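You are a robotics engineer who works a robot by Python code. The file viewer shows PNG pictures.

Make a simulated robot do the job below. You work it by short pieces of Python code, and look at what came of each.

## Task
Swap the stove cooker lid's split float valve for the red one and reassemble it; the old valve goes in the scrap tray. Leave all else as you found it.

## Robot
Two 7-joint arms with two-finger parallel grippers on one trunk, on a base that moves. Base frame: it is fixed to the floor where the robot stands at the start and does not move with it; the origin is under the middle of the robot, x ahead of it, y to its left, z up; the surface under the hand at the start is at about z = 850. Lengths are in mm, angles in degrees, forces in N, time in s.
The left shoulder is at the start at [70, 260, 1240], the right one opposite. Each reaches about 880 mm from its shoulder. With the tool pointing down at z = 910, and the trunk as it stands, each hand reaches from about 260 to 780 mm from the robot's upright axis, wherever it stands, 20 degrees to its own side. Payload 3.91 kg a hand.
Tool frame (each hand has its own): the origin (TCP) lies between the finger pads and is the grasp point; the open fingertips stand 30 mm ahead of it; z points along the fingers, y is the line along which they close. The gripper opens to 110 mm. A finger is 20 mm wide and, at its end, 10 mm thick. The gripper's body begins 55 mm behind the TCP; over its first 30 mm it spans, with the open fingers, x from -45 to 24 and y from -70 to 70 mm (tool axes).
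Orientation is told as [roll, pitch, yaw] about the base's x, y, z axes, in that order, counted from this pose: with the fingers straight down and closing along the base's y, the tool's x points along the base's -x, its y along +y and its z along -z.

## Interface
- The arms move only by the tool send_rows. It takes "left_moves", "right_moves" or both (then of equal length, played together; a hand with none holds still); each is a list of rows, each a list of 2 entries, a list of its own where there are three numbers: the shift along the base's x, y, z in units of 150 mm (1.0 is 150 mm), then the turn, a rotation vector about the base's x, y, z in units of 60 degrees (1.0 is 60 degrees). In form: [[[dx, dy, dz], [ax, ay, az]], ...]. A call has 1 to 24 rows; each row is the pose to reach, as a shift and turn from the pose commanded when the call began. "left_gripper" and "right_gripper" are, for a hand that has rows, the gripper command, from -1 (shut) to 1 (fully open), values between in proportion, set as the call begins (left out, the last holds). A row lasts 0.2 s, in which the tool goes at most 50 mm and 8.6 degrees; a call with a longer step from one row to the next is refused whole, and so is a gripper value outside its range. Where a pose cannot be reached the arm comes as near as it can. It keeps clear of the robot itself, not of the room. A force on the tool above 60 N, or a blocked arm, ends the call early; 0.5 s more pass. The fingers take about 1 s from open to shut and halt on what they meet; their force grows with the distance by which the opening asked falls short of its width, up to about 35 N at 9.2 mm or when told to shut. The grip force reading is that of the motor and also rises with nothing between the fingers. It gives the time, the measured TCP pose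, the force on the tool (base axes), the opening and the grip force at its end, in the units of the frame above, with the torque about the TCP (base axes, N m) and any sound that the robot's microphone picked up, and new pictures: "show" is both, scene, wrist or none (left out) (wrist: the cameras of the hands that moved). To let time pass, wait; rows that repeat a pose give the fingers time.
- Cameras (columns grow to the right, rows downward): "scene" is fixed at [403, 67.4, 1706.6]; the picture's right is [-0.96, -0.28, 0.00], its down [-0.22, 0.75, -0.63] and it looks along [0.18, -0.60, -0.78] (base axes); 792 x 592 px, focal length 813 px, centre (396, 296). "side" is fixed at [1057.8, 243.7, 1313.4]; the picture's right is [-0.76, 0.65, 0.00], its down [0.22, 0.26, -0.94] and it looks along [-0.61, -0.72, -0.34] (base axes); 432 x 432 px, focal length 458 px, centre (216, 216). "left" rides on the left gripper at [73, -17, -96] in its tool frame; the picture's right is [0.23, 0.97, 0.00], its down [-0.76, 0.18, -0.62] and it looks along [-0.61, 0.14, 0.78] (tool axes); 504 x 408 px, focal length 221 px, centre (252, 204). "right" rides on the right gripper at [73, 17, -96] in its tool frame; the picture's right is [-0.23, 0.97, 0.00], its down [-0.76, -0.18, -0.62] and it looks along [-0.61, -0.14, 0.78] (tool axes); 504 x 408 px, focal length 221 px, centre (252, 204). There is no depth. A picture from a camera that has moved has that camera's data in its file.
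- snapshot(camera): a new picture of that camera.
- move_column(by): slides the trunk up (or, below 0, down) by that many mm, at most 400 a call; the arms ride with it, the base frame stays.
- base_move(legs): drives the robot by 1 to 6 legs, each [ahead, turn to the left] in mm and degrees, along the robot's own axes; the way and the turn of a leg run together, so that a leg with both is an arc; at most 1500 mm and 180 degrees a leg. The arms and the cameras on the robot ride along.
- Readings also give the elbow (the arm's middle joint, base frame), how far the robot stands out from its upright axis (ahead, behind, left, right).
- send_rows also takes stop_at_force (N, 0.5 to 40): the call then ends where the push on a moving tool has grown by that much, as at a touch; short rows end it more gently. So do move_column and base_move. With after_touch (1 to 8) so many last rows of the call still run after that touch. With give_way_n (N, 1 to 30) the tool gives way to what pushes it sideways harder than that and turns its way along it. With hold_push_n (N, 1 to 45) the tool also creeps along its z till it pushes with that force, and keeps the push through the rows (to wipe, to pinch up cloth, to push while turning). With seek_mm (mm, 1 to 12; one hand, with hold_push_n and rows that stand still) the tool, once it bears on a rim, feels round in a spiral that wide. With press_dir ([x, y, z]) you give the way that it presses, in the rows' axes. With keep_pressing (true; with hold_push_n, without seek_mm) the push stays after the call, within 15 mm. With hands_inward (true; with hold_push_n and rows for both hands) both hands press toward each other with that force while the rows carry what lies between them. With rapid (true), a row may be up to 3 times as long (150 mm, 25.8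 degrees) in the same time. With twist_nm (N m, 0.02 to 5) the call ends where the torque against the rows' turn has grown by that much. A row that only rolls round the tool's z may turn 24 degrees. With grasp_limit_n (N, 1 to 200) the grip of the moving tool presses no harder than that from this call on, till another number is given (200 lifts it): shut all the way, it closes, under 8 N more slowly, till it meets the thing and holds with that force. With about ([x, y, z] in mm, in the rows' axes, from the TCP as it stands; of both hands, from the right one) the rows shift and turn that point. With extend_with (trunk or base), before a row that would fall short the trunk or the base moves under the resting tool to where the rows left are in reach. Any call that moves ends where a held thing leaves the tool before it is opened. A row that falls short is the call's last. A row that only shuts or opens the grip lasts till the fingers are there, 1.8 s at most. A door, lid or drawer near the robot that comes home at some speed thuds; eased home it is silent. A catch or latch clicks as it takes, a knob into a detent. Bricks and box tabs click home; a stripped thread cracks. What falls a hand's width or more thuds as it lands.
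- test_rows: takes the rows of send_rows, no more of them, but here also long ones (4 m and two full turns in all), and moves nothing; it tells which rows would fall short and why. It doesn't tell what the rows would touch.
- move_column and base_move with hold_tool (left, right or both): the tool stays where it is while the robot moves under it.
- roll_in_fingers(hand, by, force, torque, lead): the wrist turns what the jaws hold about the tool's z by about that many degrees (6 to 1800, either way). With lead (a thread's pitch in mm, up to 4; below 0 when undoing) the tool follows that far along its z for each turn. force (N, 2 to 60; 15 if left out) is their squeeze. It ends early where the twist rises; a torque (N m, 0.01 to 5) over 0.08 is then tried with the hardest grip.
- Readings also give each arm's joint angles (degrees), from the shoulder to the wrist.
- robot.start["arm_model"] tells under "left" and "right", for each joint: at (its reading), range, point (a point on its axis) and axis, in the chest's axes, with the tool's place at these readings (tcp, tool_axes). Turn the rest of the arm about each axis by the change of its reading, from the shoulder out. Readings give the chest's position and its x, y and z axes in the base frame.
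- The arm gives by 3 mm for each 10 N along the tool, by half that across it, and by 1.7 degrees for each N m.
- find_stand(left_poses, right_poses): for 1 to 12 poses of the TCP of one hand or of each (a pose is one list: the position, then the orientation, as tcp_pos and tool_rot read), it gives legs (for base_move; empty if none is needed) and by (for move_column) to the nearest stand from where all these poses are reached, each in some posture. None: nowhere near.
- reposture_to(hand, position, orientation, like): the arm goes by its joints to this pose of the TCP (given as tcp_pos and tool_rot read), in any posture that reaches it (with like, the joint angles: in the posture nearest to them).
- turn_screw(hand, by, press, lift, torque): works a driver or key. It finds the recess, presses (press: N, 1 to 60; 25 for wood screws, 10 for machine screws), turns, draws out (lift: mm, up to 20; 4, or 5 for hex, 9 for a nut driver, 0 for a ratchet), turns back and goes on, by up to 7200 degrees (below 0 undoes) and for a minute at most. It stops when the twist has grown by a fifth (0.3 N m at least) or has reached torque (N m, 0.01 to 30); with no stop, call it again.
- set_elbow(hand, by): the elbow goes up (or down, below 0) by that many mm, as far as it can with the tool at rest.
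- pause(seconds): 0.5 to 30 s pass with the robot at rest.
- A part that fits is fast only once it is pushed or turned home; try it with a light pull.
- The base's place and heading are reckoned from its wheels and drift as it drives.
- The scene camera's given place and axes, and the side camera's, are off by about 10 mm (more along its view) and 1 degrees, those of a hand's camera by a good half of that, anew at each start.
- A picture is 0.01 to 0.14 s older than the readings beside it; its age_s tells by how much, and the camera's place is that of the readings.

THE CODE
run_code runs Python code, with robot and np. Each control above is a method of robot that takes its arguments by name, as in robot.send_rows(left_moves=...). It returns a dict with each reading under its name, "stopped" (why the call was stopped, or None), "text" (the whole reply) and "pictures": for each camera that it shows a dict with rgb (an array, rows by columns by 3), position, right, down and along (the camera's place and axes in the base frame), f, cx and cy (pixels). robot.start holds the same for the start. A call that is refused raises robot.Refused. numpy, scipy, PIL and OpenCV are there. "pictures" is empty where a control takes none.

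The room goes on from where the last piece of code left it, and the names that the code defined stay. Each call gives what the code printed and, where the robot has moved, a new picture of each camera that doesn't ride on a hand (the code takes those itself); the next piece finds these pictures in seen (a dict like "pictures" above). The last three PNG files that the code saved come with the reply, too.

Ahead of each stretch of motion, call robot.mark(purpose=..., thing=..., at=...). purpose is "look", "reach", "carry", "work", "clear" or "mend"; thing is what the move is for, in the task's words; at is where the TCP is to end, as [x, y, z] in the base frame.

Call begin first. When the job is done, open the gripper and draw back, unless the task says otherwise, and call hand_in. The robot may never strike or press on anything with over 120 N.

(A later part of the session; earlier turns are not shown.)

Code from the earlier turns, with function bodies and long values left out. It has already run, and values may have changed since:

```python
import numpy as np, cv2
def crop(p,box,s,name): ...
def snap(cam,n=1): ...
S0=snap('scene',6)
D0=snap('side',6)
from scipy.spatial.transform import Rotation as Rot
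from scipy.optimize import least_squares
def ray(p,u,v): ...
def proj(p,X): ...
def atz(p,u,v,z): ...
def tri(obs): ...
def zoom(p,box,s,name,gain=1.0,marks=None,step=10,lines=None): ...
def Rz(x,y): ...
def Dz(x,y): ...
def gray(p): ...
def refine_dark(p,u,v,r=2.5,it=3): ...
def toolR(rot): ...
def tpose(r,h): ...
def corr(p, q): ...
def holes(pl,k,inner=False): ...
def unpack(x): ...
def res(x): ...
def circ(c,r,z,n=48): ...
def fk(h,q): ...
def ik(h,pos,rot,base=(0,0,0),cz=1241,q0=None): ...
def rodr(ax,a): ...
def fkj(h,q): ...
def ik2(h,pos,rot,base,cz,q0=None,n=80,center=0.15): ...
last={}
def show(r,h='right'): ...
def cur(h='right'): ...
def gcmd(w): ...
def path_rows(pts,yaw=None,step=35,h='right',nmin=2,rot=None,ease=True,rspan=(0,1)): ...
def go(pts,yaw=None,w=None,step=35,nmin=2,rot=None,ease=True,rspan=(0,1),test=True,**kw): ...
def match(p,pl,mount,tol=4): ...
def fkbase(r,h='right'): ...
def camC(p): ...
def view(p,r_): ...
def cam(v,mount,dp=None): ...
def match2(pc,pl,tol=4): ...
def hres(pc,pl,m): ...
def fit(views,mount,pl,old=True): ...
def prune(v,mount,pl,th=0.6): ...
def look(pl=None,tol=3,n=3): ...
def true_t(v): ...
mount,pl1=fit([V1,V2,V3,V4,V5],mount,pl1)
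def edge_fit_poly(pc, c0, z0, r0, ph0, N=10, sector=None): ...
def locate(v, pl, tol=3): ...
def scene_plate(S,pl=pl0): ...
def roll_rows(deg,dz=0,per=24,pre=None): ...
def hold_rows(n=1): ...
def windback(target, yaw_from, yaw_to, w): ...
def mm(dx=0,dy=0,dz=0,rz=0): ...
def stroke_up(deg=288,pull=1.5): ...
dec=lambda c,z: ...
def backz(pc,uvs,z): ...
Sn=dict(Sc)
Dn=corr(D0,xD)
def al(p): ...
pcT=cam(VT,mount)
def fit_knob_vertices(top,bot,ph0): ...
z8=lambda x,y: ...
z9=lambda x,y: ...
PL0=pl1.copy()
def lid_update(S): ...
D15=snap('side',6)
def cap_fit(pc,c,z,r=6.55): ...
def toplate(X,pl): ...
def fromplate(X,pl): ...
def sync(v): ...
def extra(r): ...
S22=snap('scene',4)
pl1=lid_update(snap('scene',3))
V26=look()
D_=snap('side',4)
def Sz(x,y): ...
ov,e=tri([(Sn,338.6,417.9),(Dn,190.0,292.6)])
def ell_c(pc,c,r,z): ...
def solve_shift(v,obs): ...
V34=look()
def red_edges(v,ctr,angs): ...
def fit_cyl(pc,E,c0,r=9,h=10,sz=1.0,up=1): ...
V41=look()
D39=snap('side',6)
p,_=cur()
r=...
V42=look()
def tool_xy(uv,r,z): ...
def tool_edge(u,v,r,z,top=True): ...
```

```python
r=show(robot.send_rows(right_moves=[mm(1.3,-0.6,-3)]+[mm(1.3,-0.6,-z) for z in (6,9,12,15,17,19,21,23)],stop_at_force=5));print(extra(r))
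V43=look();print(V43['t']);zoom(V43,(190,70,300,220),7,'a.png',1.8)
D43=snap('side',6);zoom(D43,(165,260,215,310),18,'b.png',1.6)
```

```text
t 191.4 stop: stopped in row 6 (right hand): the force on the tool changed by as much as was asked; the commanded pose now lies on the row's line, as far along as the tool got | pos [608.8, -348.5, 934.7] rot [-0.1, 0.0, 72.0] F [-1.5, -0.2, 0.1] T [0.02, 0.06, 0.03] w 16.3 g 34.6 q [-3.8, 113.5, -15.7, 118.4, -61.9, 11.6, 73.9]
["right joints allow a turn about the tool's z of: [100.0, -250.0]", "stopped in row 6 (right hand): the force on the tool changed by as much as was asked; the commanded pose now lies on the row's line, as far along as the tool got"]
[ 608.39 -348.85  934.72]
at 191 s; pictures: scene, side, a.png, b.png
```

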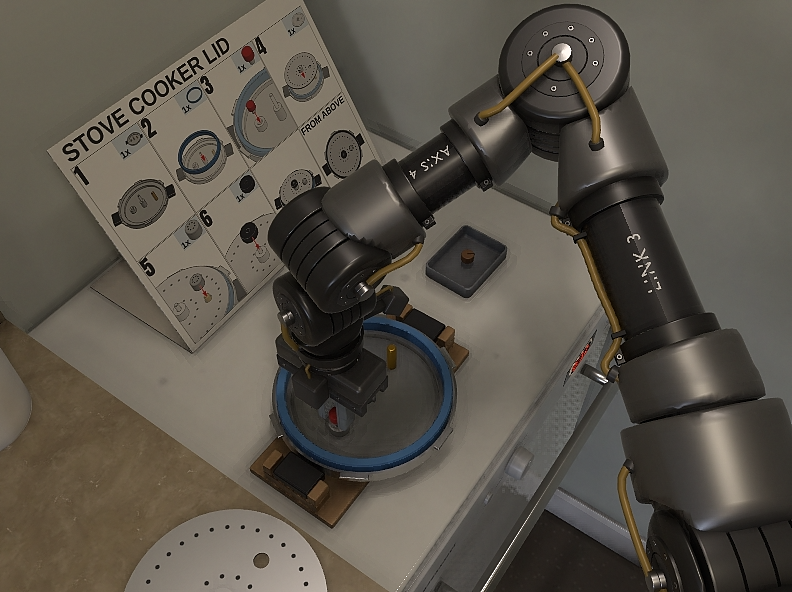

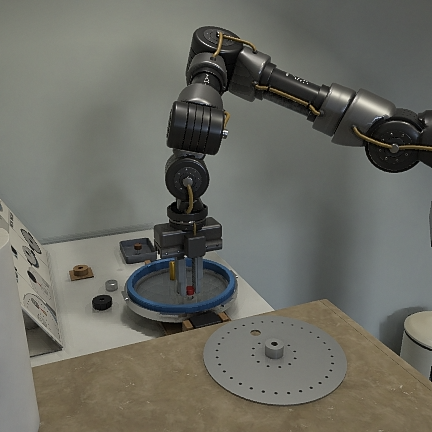

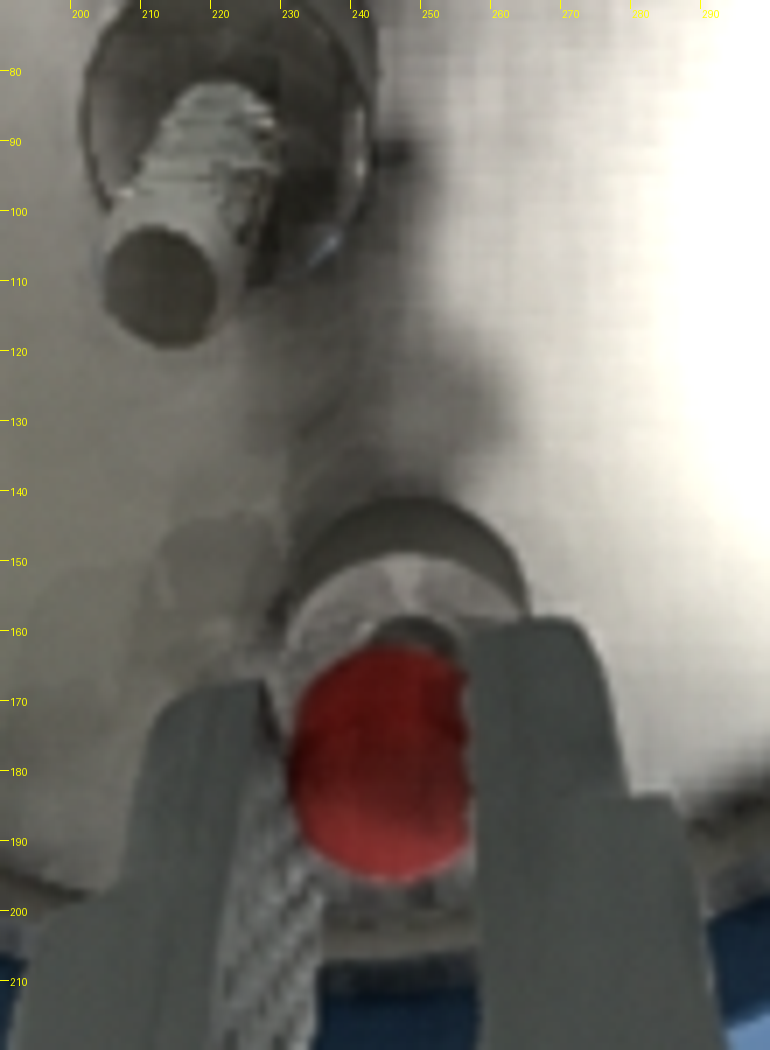

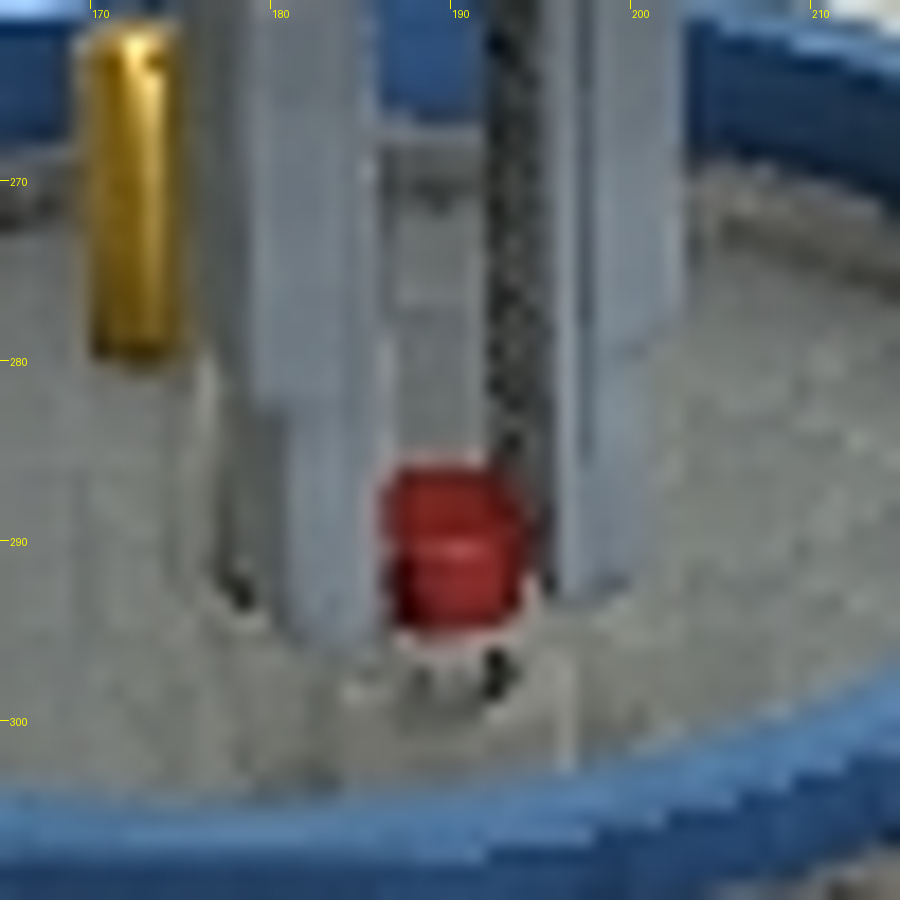

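```python
v=V43;z=v['t'][2]-891.4;s=tool_edge(248.2,148.9,12,z);d=v['R']@np.r_[s-[0.09,0.02],0];print(s,d)
r=show(robot.send_rows(right_moves=[mm(d[0]*1.1,d[1],0)]+[mm(d[0]*1.1,d[1],-z) for z in (1.5,3,5,7,8.5,10,11.5)],stop_at_force=6));print(extra(r))
V44=look();print(V44['t']);zoom(V44,(190,70,300,220),7,'a.png',1.8)
D43=snap('side',6);zoom(D43,(165,260,215,310),18,'b.png',1.6)
```

```text
[0.4  1.32] [-1.33  0.1  -0.  ]
t 193.4 stop: None | pos [607.2, -348.2, 925.6] rot [-0.2, -0.2, 72.0] F [2.3, 0.7, 0.5] T [0.05, -0.05, 0.02] w 16.3 g 34.9 q [-3.4, 112.4, -16.8, 118.9, -61.4, 10.0, 73.8]
["right joints allow a turn about the tool's z of: [100.0, -250.0]"]
[ 606.55 -348.6   925.22]
at 193 s; pictures: scene, side, a.png, b.png
```

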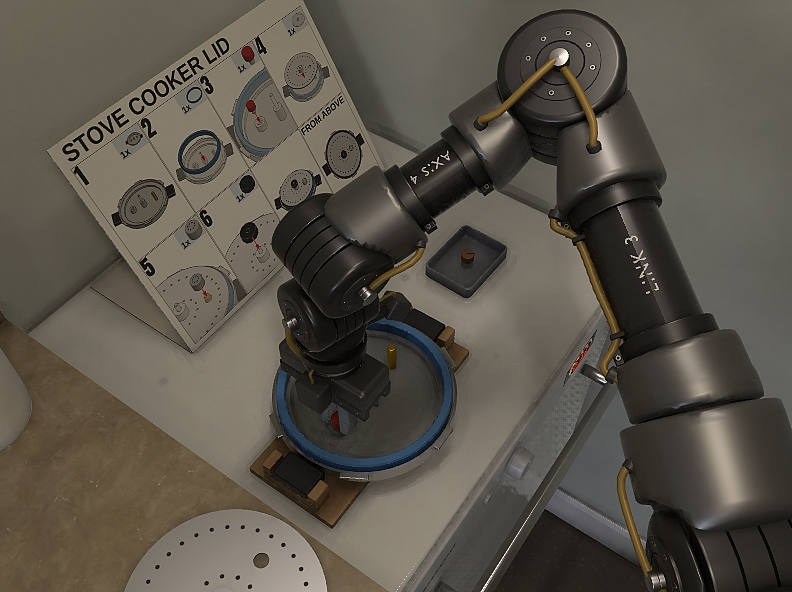

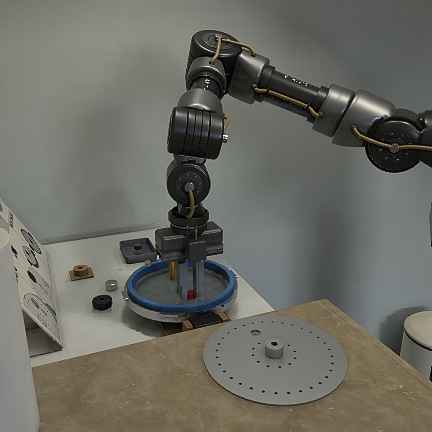

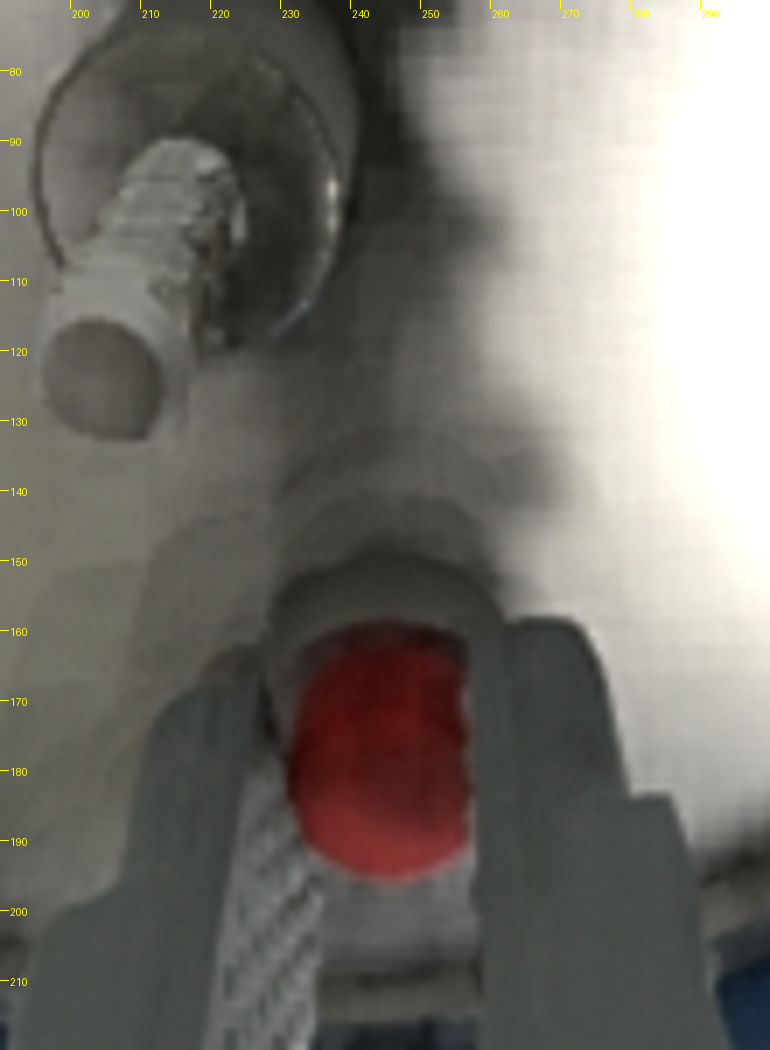

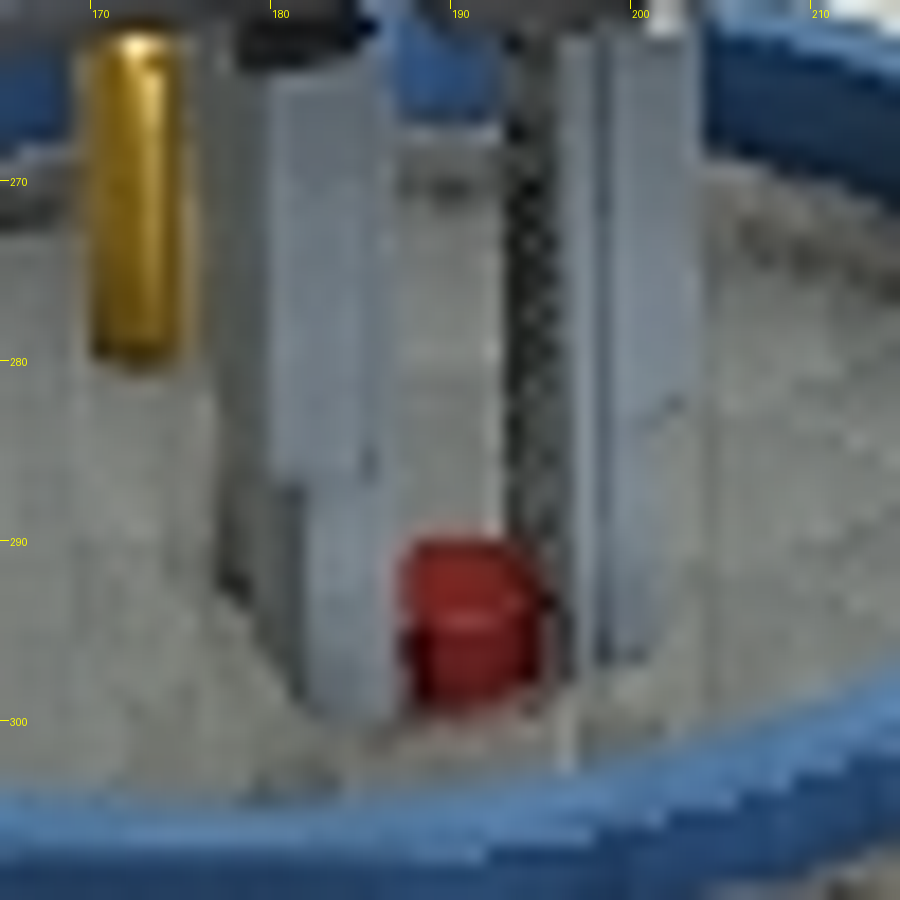

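```python
robot.mark(purpose='work',thing='red float valve (press home in its seat)',at=[607,-348.6,924.5])
r=show(robot.send_rows(right_moves=[mm(0.4,0,-1.5),mm(0.4,0,-3)]+[mm(0.4,0,-3)]*2));print(extra(r))
V45=look();print(V45['t']);zoom(V45,(190,70,300,220),7,'a.png',1.8)
```

```text
t 194.3 stop: None | pos [606.9, -349.1, 924.4] rot [-0.2, -0.1, 72.0] F [0.3, -0.6, 6.5] T [0.0, -0.01, 0.03] w 16.3 g 35.2 q [-3.9, 112.3, -16.4, 118.7, -61.5, 9.9, 73.8]
['right_mean force: [0.57, -0.2, 5.56]', "right joints allow a turn about the tool's z of: [100.0, -250.0]"]
[ 606.41 -349.07  924.26]
at 194 s; pictures: scene, side, a.png
```

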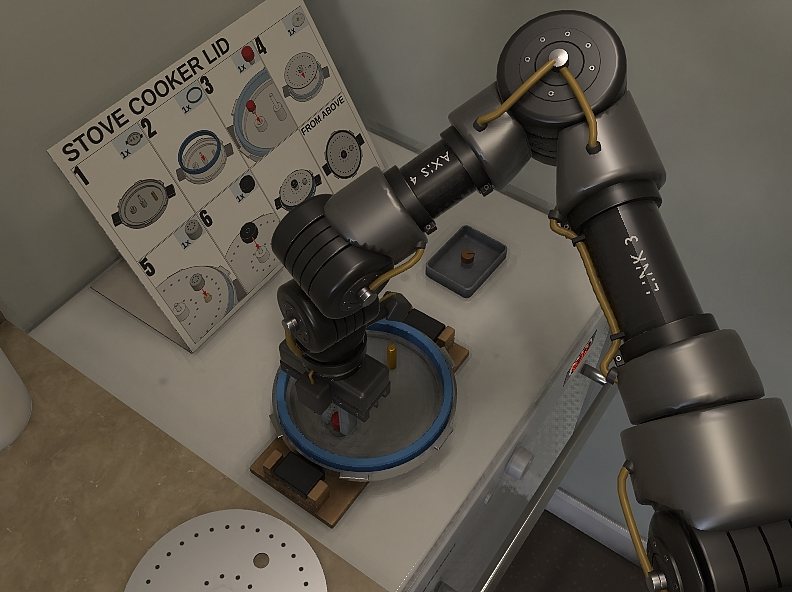

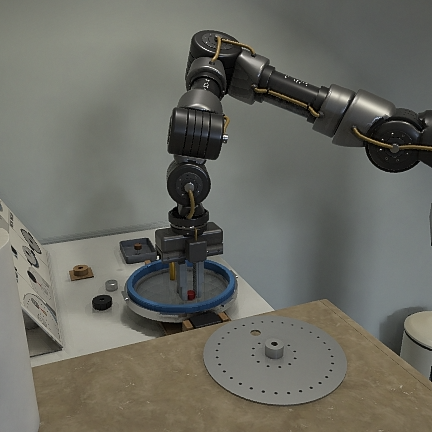

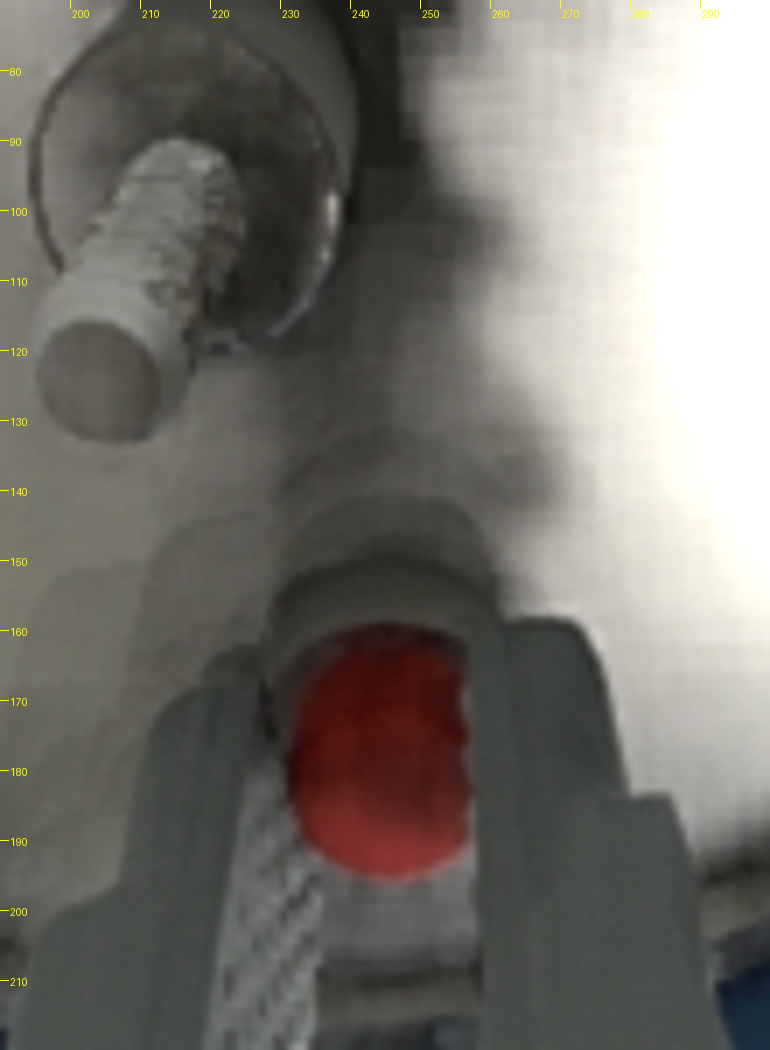

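```python
robot.mark(purpose='clear',thing='red float valve (seated)',at=[607,-349,965])
r=show(robot.send_rows(right_moves=[mm(0,0,2.5)]*2,right_gripper=gcmd(39)))
robot.mark(purpose='reach',thing='perforated plate (by its hub)',at=[638.2,-115.1,949.5])
p,_=cur()
r=go([[p[0],p[1]+1,960],[613,-310,990],[632,-165,1000],[638.2,-115.1,982]],yaw=60.2,rspan=(0.15,1))
V46=look();crop(V46['rgb'],(0,0,504,408),2.5,'r.png')
S46=snap('scene',6);zoom(S46,(320,335,410,445),9,'a.png',1.6,proj(Sn,np.vstack([circ(ov,9,ov[2],36),circ(ov,12,ov[2]-23,36)])))
D46=snap('side',6);zoom(D46,(160,250,205,310),18,'b.png',1.4)
```

```text
t 195.0 stop: None | pos [607.0, -349.2, 924.0] rot [-0.2, -0.1, 72.0] F [0.0, -0.6, -0.6] T [0.02, -0.02, 0.0] w 39.3 g 0.1 q [-3.9, 112.3, -16.5, 118.8, -61.5, 9.9, 73.9]
t 197.8 stop: None | pos [640.2, -115.8, 980.4] rot [0.1, 0.3, 60.2] F [-0.2, -0.1, 0.6] T [-0.01, 0.02, 0.01] w 39.3 g 0.1 q [-41.7, 137.5, 30.7, 118.5, -55.3, 19.8, 120.6]
at 198 s; pictures: scene, side, r.png, a.png, b.png
```

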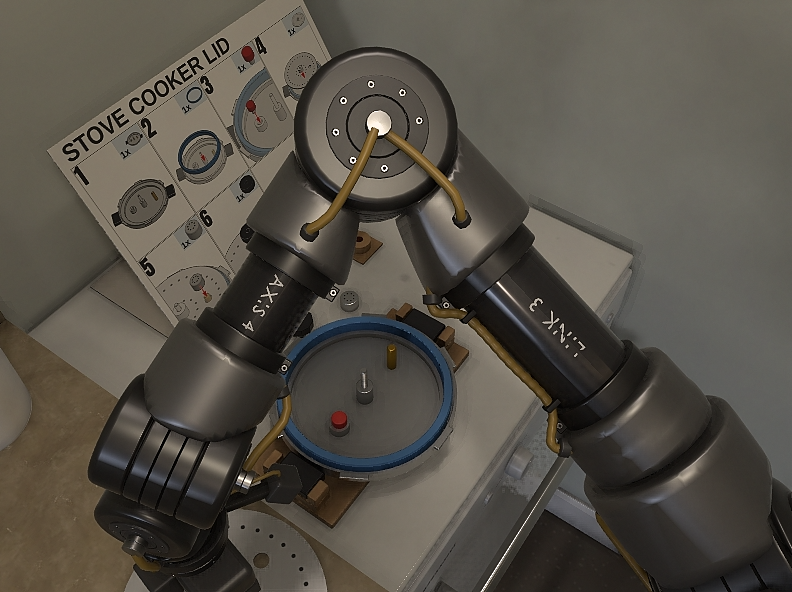

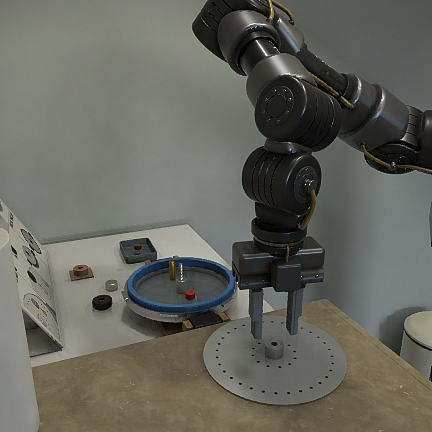

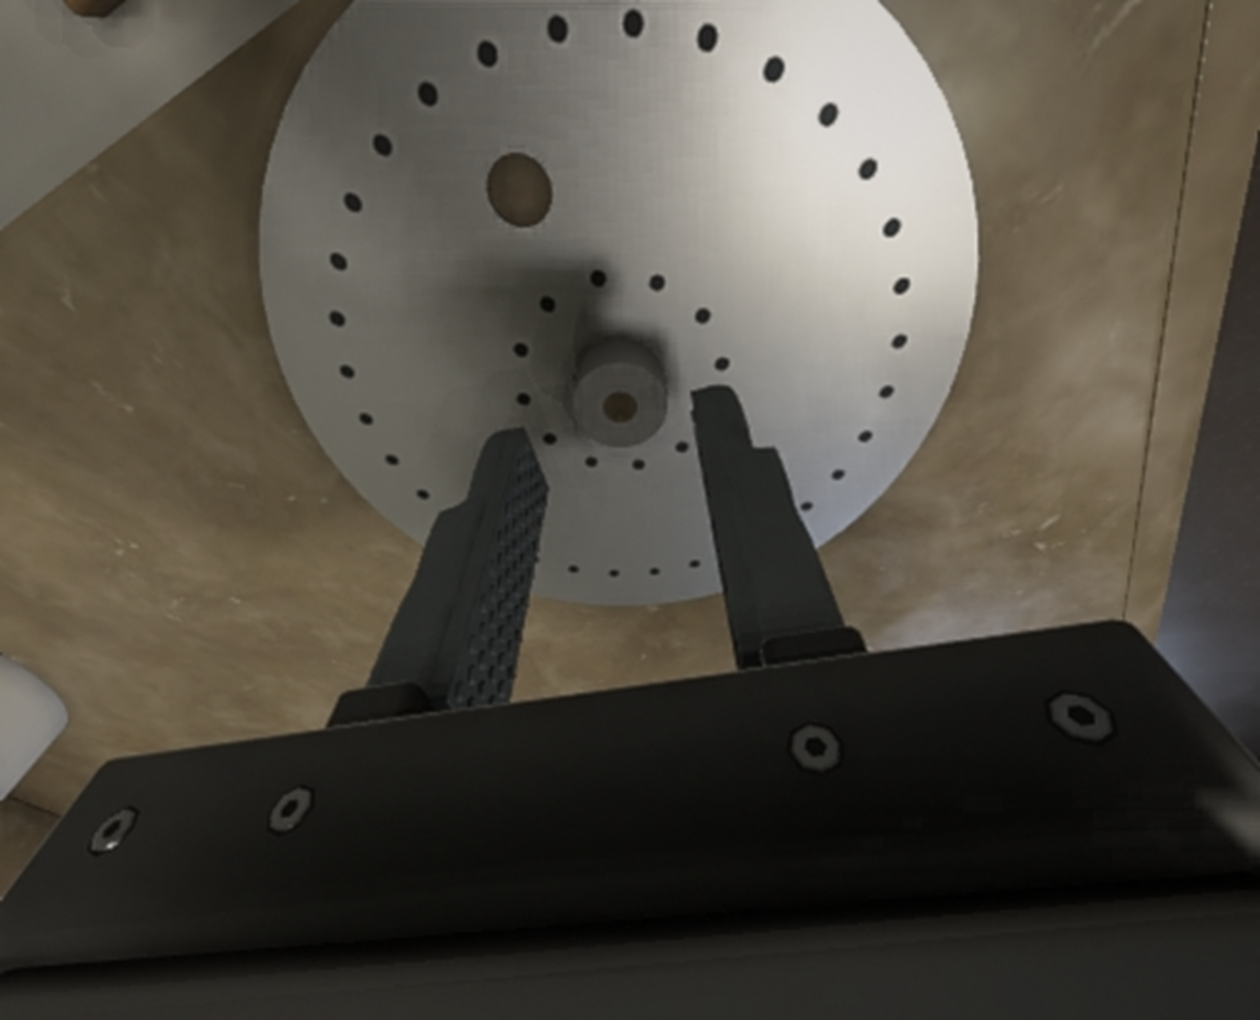

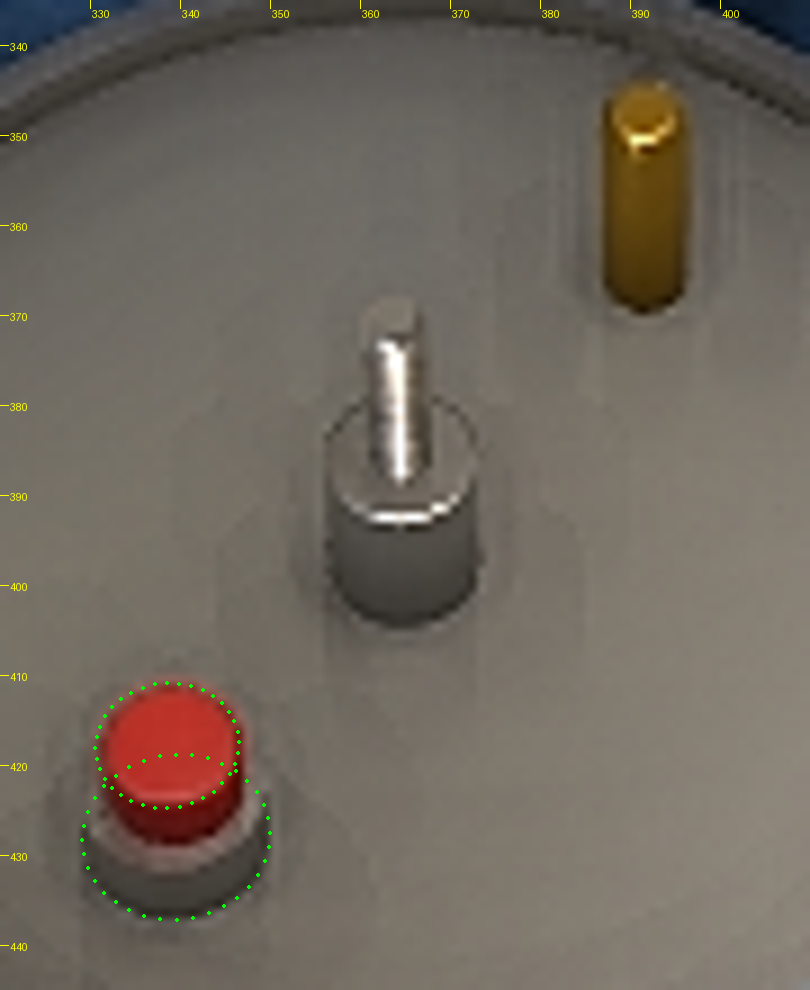

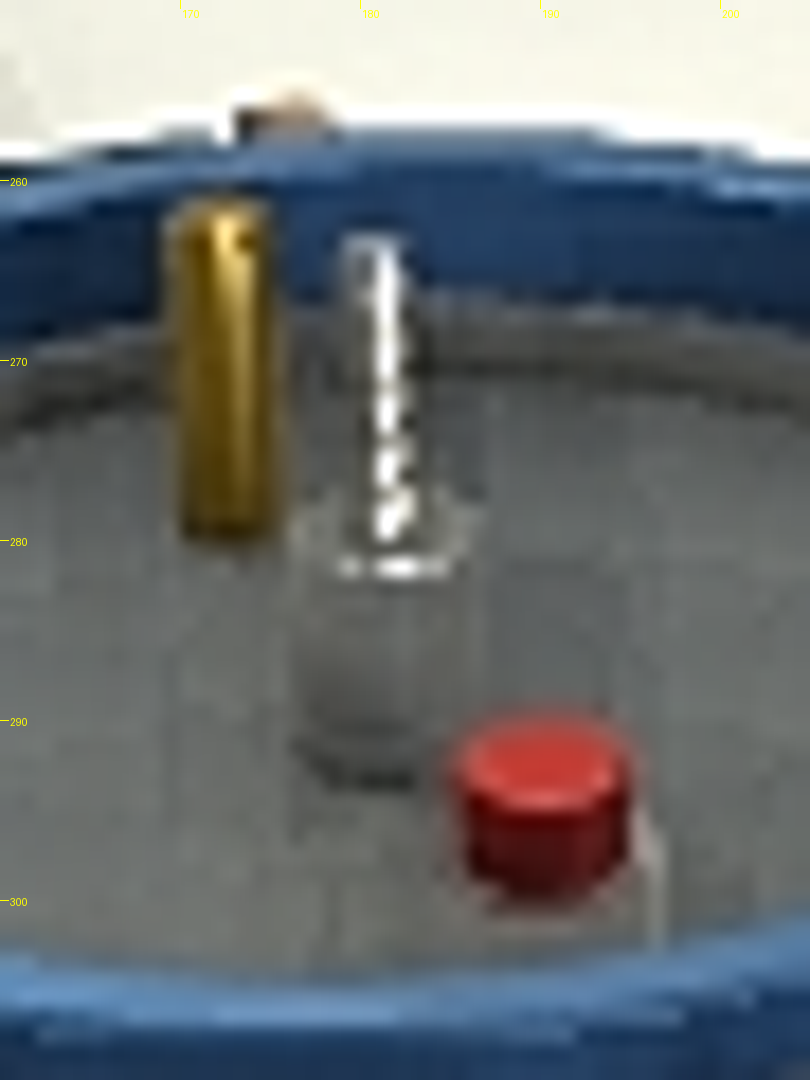

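```python
def plate_in_tool(v,guess):
    # guess: plate pose [x,y,z,ph,ph2] in a frame where the tool is at origin with yaw 60, level
    vv=dict(t=np.zeros(3),R=toolR([0,0,60]),rgb=v['rgb']);dp=np.zeros(6)
    for tl in (4,1.5,0.6):
        m=match2(cam(vv,mount,dp),guess,tl)
        dp=least_squares(lambda d:np.r_[hres(cam(vv,mount,d),guess,m)/0.1,d/[5,5,5,2,2,2]],dp,loss='soft_l1').x
    Rr=Rot.from_rotvec(np.radians(dp[3:])).as_matrix()@vv['R']
    return Rr.T@(guess[:3]-dp[:3]),Rr.T@rodr([0,0,1],np.radians(guess[3])),len(m)
g0=np.r_[0,0,-33.2,pl1[3:]]
ref=plate_in_tool(V26,g0);print(ref[0],ref[2],Rot.from_matrix(toolR([0,0,60])@ref[1]).as_euler('xyz',degrees=True))
a=plate_in_tool(V46,np.r_[-1.5,0.5,-64,pl1[3:]]);print(a[0],a[2],Rot.from_matrix(V46['R']@a[1]).as_euler('xyz',degrees=True))
pc_=V46['t']+V46['R']@a[0];print(pc_)
last['right_tcp_pos']=V46['t'].tolist()
r=go([[pc_[0],pc_[1],pc_[2]+33.4]],yaw=60.1,step=12)
V47=look();a=plate_in_tool(V47,g0);print(a[0],a[2],V47['R']@a[0],Rot.from_matrix(V47['R']@a[1]).as_euler('xyz',degrees=True))
```

```text
[-0.62 -0.13 33.15] 29 [   0.43    0.19 -112.87]
[-0.33  0.99 64.  ] 37 [  -0.01    0.13 -112.9 ]
[ 638.67 -115.42  916.61]
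t 198.9 stop: None | pos [639.6, -114.8, 950.2] rot [-0.1, 0.0, 60.3] F [-0.4, -0.9, -0.7] T [-0.01, 0.03, 0.01] w 39.3 g 0.0 q [-45.7, 137.3, 30.1, 119.1, -53.0, 15.1, 121.3]
[-0.38 -0.07 33.65] 28 [  0.3    0.26 -33.65] [  -0.06    0.05 -112.87]
at 199 s; pictures: scene, side
```

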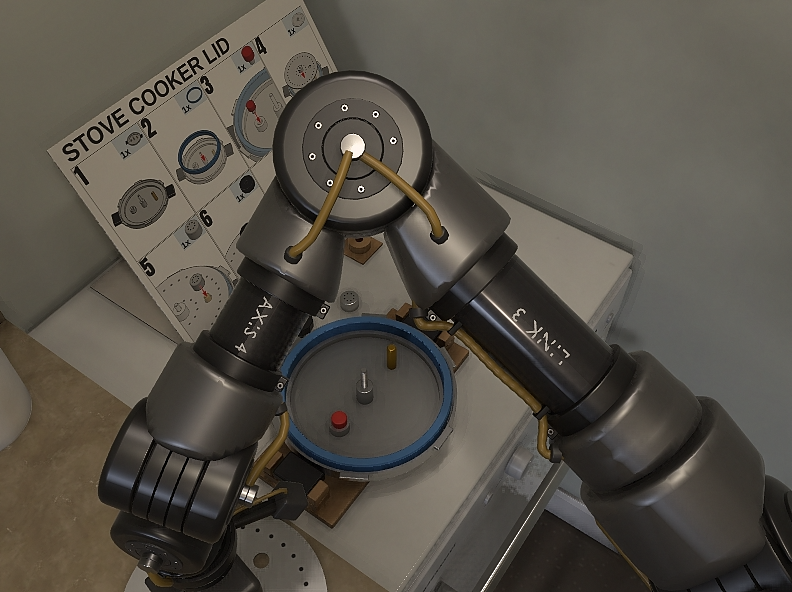

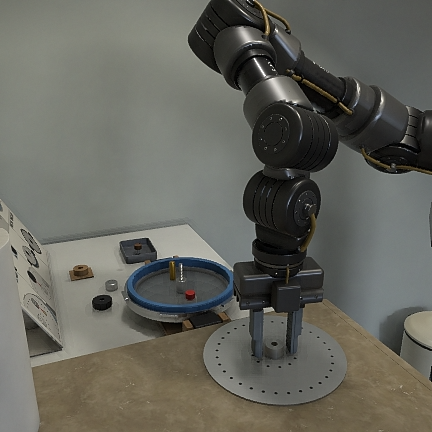

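```python
r=show(robot.send_rows(right_moves=[mm(0.1,0.1,-0.3)]*2,right_gripper=-1))
robot.mark(purpose='carry',thing='perforated plate (back onto stud and pipe)',at=[592.4,-397,942])
if 24<r['right_gripper_width']<27:
    p,_=cur()
    r=go([[p[0],p[1]-2,975],[630,-170,998],[597,-360,1000],[592.4,-396.9,992],[592.4,-396.9,981]],yaw=60.3)
V48=look();a=plate_in_tool(V48,g0);print(V48['t'],a[0],a[2],V48['t']+V48['R']@a[0],Rot.from_matrix(V48['R']@a[1]).as_euler('xyz',degrees=True))
crop(V48['rgb'],(0,0,504,408),2.5,'r.png');S48=snap('scene',6);D48=snap('side',6)
```

```text
t 199.9 stop: None | pos [637.7, -112.6, 950.2] rot [-0.1, 0.0, 60.3] F [-0.6, -1.5, 0.0] T [-0.02, 0.02, -0.02] w 25.5 g 34.7 q [-45.7, 137.4, 30.2, 119.0, -53.0, 15.2, 121.4]
t 203.0 stop: None | pos [593.5, -397.3, 980.4] rot [-0.1, 0.0, 60.3] F [-1.5, 0.4, -2.8] T [0.02, -0.02, 0.02] w 25.4 g 34.9 q [15.2, 116.6, -28.6, 116.4, -68.0, 17.7, 76.5]
[ 593.33 -397.29  980.  ] [-0.09 -0.03 34.43] 29 [ 593.45 -397.3   945.57] [  -0.02   -0.04 -112.92]
at 203 s; pictures: scene, side, r.png
```

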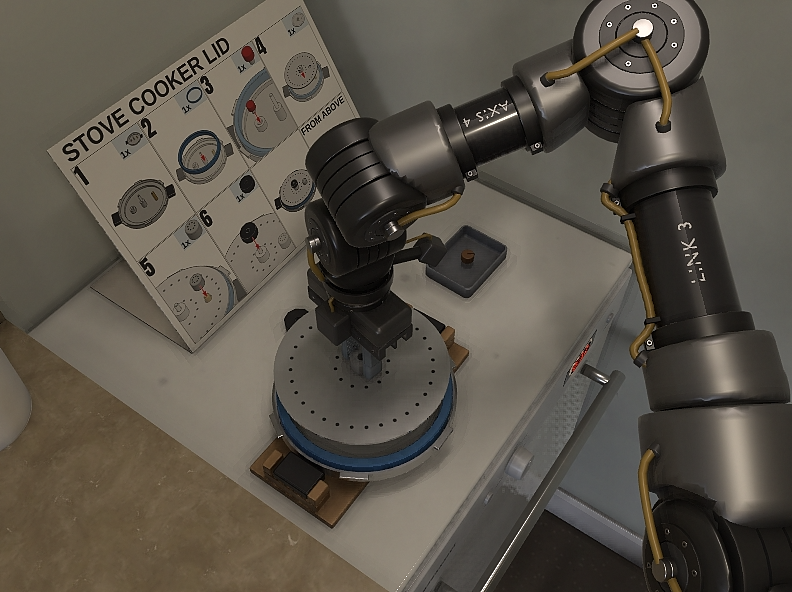

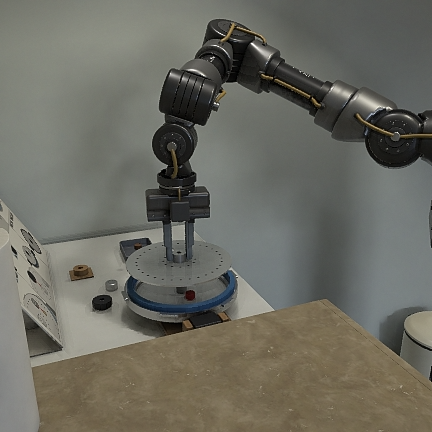

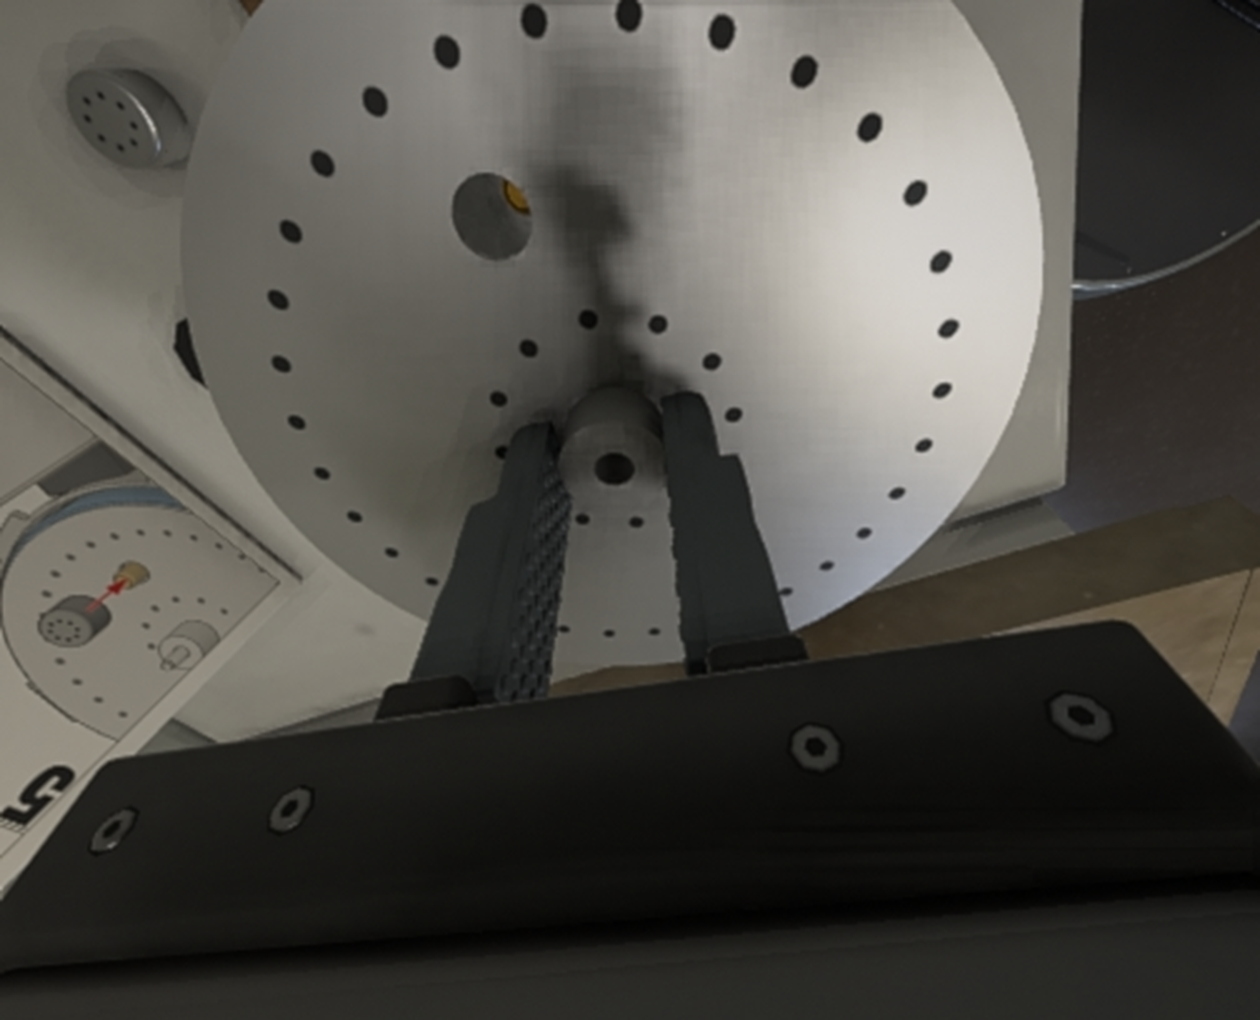

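```python
def stereo_plate(S,D,guess):
    obs=[]
    for im,c,rr,rg in ((S,Sn,2.5,4.5),(D,Dn,1.8,2.8)):
        g=gray(im);K=[];P=[]
        for k in range(32):
            u,v=proj(c,holes(guess,k));a=refine_dark(im,u,v,rr)
            if a is None: continue
            ring=[g[int(a[1]+rg*np.sin(t)*(1 if c is Sn else .7)),int(a[0]+rg*np.cos(t))] for t in np.linspace(0,6.28,16)]
            if min(ring)>0.75*np.median(ring) and np.median(ring)>70 and np.hypot(a[0]-u,a[1]-v)<2:K.append(k);P.append(a)
        obs.append((c,K,np.array(P)))
    f=least_squares(lambda q:np.concatenate([(proj(c,holes(q,K))-P).ravel()/0.2 for c,K,P in obs]),guess[:4],loss='cauchy')
    return f.x,[len(o[1]) for o in obs]
print('seated',stereo_plate(S22,D15 if False else D_,pl1) if False else '',pl1)
print('first',stereo_plate(S0,D0,PL0),PL0)
print('now',stereo_plate(S48,D48,np.r_[593.4,-397.3,945.6,-112.9]))
print('stud',tri([(Sn,320+391/9,335+317/9),(Dn,160+372/18,250+245/18)]))
```

```text
seated  [ 592.8  -396.81  908.75 -112.72 -122.08]
first (array([ 592.58, -395.94,  908.8 , -113.43]), [31, 28]) [ 592.6  -395.99  908.75 -113.45 -122.81]
now (array([ 594.54, -397.69,  946.31, -112.84]), [23, 28])
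stud (array([ 592.6 , -396.07,  938.84]), [array([-0. , -0.2]), array([0.1, 0.1])])
at 203 s; pictures: none, as the robot has not moved
```

```python
TGT=np.array([592.55,-396.5])
r=show(robot.send_rows(right_moves=[mm(-1.6,1.0,-1.5),mm(-1.6,1.0,-3)]))
q,n=stereo_plate(snap('scene',4),snap('side',4),np.r_[592.9,-396.7,943.3,-112.84]);print(q,n)
d=TGT-q[:2];print(d)
if np.linalg.norm(d)<1.3:
    dz=q[2]-908.75
    zs=list(np.arange(3,dz-3,3.5))+[dz-2,dz,dz+1.5,dz+3]
    r=show(robot.send_rows(right_moves=[mm(d[0]*.7,d[1]*.7,-z) for z in zs],stop_at_force=6));print(extra(r))
    V49=look();crop(V49['rgb'],(0,0,504,408),2.5,'r.png');print(V49['t'])
```

```text
t 203.8 stop: None | pos [593.2, -396.7, 977.5] rot [-0.1, 0.0, 60.3] F [0.7, -0.1, -2.4] T [-0.03, -0.03, 0.01] w 25.4 g 35.2 q [15.7, 116.5, -29.3, 117.0, -67.8, 17.2, 76.8]
[ 591.54 -397.18  944.18 -112.89] [23, 29]
[1.01 0.68]
t 206.7 stop: None | pos [592.5, -396.9, 943.1] rot [-0.2, 0.0, 60.3] F [0.2, 0.9, 3.1] T [0.01, 0.05, -0.04] w 25.4 g 35.1 q [14.9, 112.8, -32.1, 116.7, -65.9, 12.5, 76.8]
["right joints allow a turn about the tool's z of: [90.0, -250.0]"]
[ 591.72 -397.14  942.84]
at 207 s; pictures: scene, side, r.png
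```

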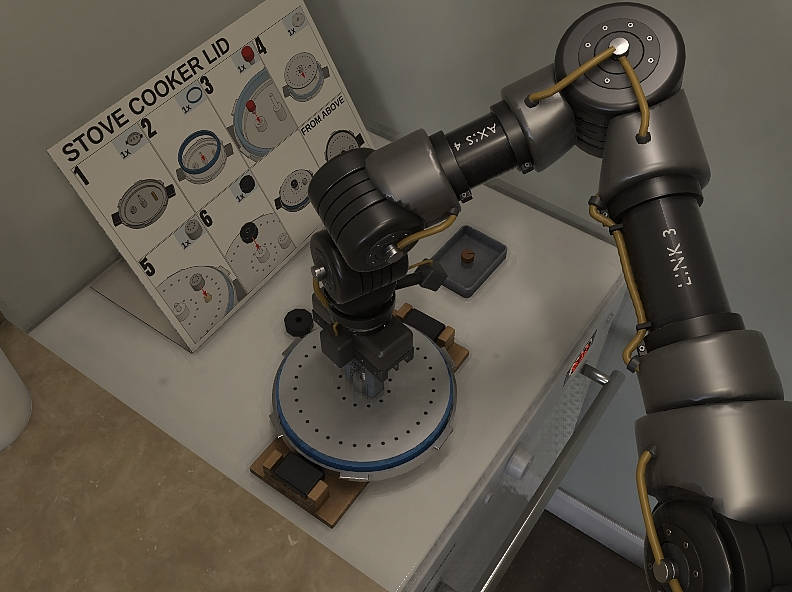

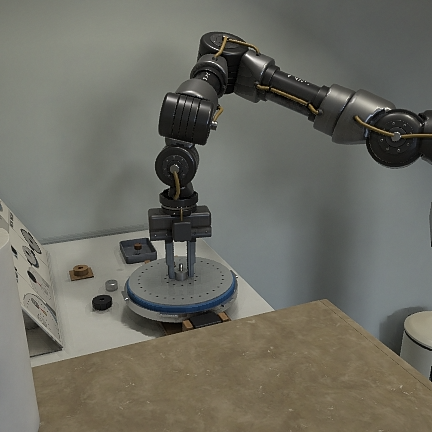

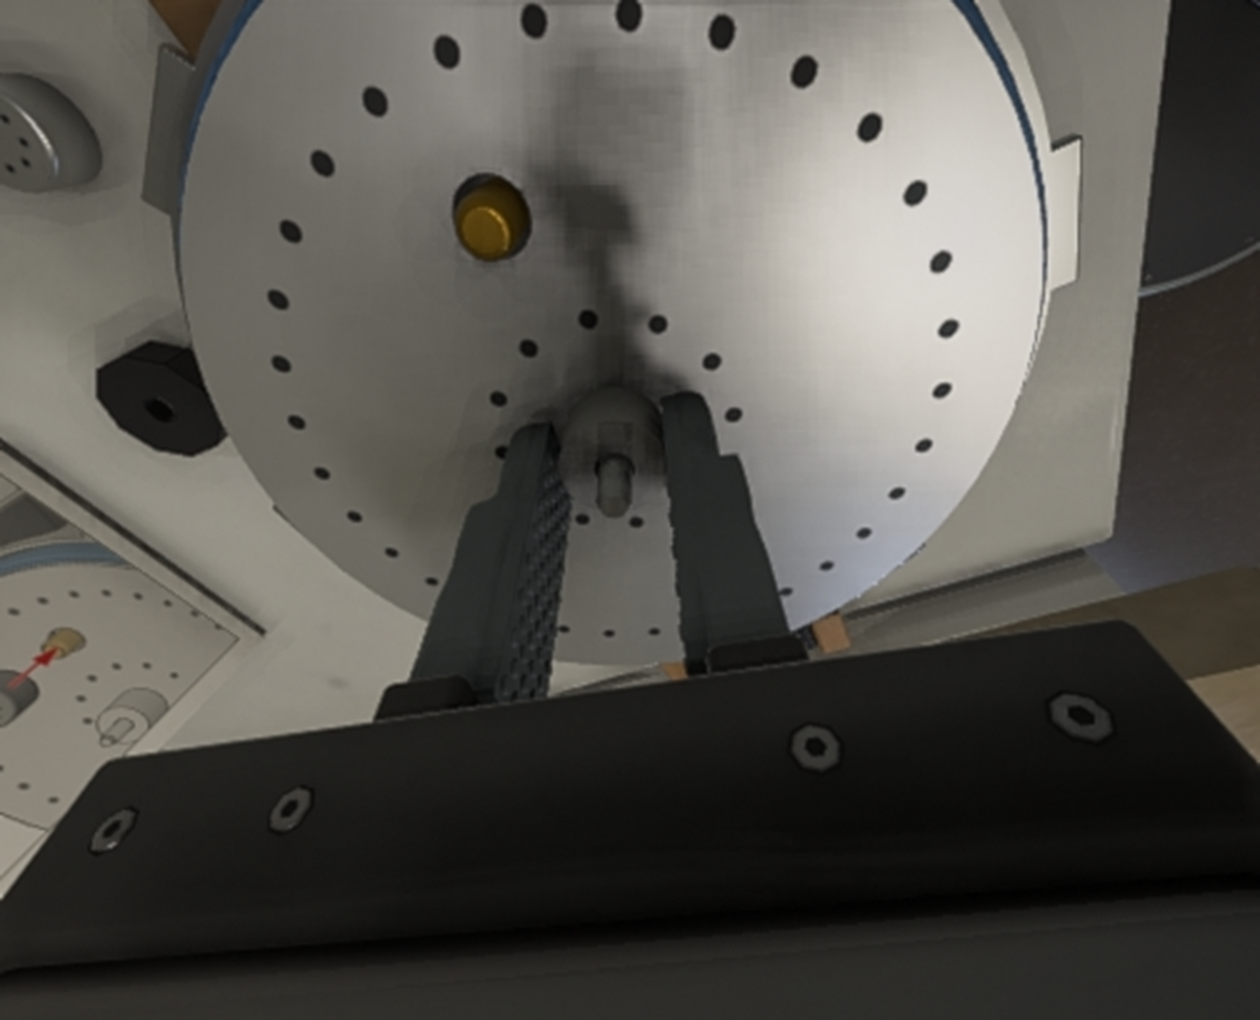

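```python
q,n=stereo_plate(snap('scene',4),snap('side',4),np.r_[592.3,-396.9,908.8,-112.84]);print(q,n)
if abs(q[2]-908.8)<0.7:
    robot.mark(purpose='clear',thing='perforated plate (seated)',at=[592,-397,985])
    r=show(robot.send_rows(right_moves=[mm(0,0,1.5)]*2,right_gripper=gcmd(39)))
    robot.mark(purpose='reach',thing='perforated cap',at=[664.8,-544.1,883.5])
    p,_=cur()
    r=go([[p[0],p[1],975],[606,-425,992],[655,-530,965],[664.8,-544.1,915]],yaw=110,rspan=(0.15,0.95))
    V50=look();crop(V50['rgb'],(0,0,504,408),2.5,'r.png')
    a=cap_fit(cam(V50,mount),[664.8,-544.1],865.4);print(V50['t'],a[:2])
    S50=snap('scene',6);D50=snap('side',6);print(stereo_plate(S50,D50,q))
```

```text
[ 592.27 -396.81  908.92 -112.92] [23, 28]
t 207.6 stop: None | pos [593.6, -396.4, 942.4] rot [0.1, -0.2, 60.3] F [0.6, -0.3, -0.1] T [0.02, 0.02, 0.0] w 39.3 g 0.0 q [15.0, 112.8, -32.3, 116.4, -65.8, 12.8, 76.5]
t 210.2 stop: None | pos [664.3, -543.1, 914.3] rot [0.0, -0.1, 110.1] F [0.6, 0.3, -0.6] T [0.01, -0.01, -0.02] w 39.3 g 0.0 q [-7.3, 111.2, -32.0, 78.2, -54.5, 28.3, -0.4]
[ 664.1  -543.28  914.69] (array([ 664.43, -545.02,  865.4 ]), np.float64(6.546983903376685))
(array([ 592.3 , -396.84,  908.85, -112.89]), [32, 31])
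at 210 s; pictures: scene, side, r.png
```

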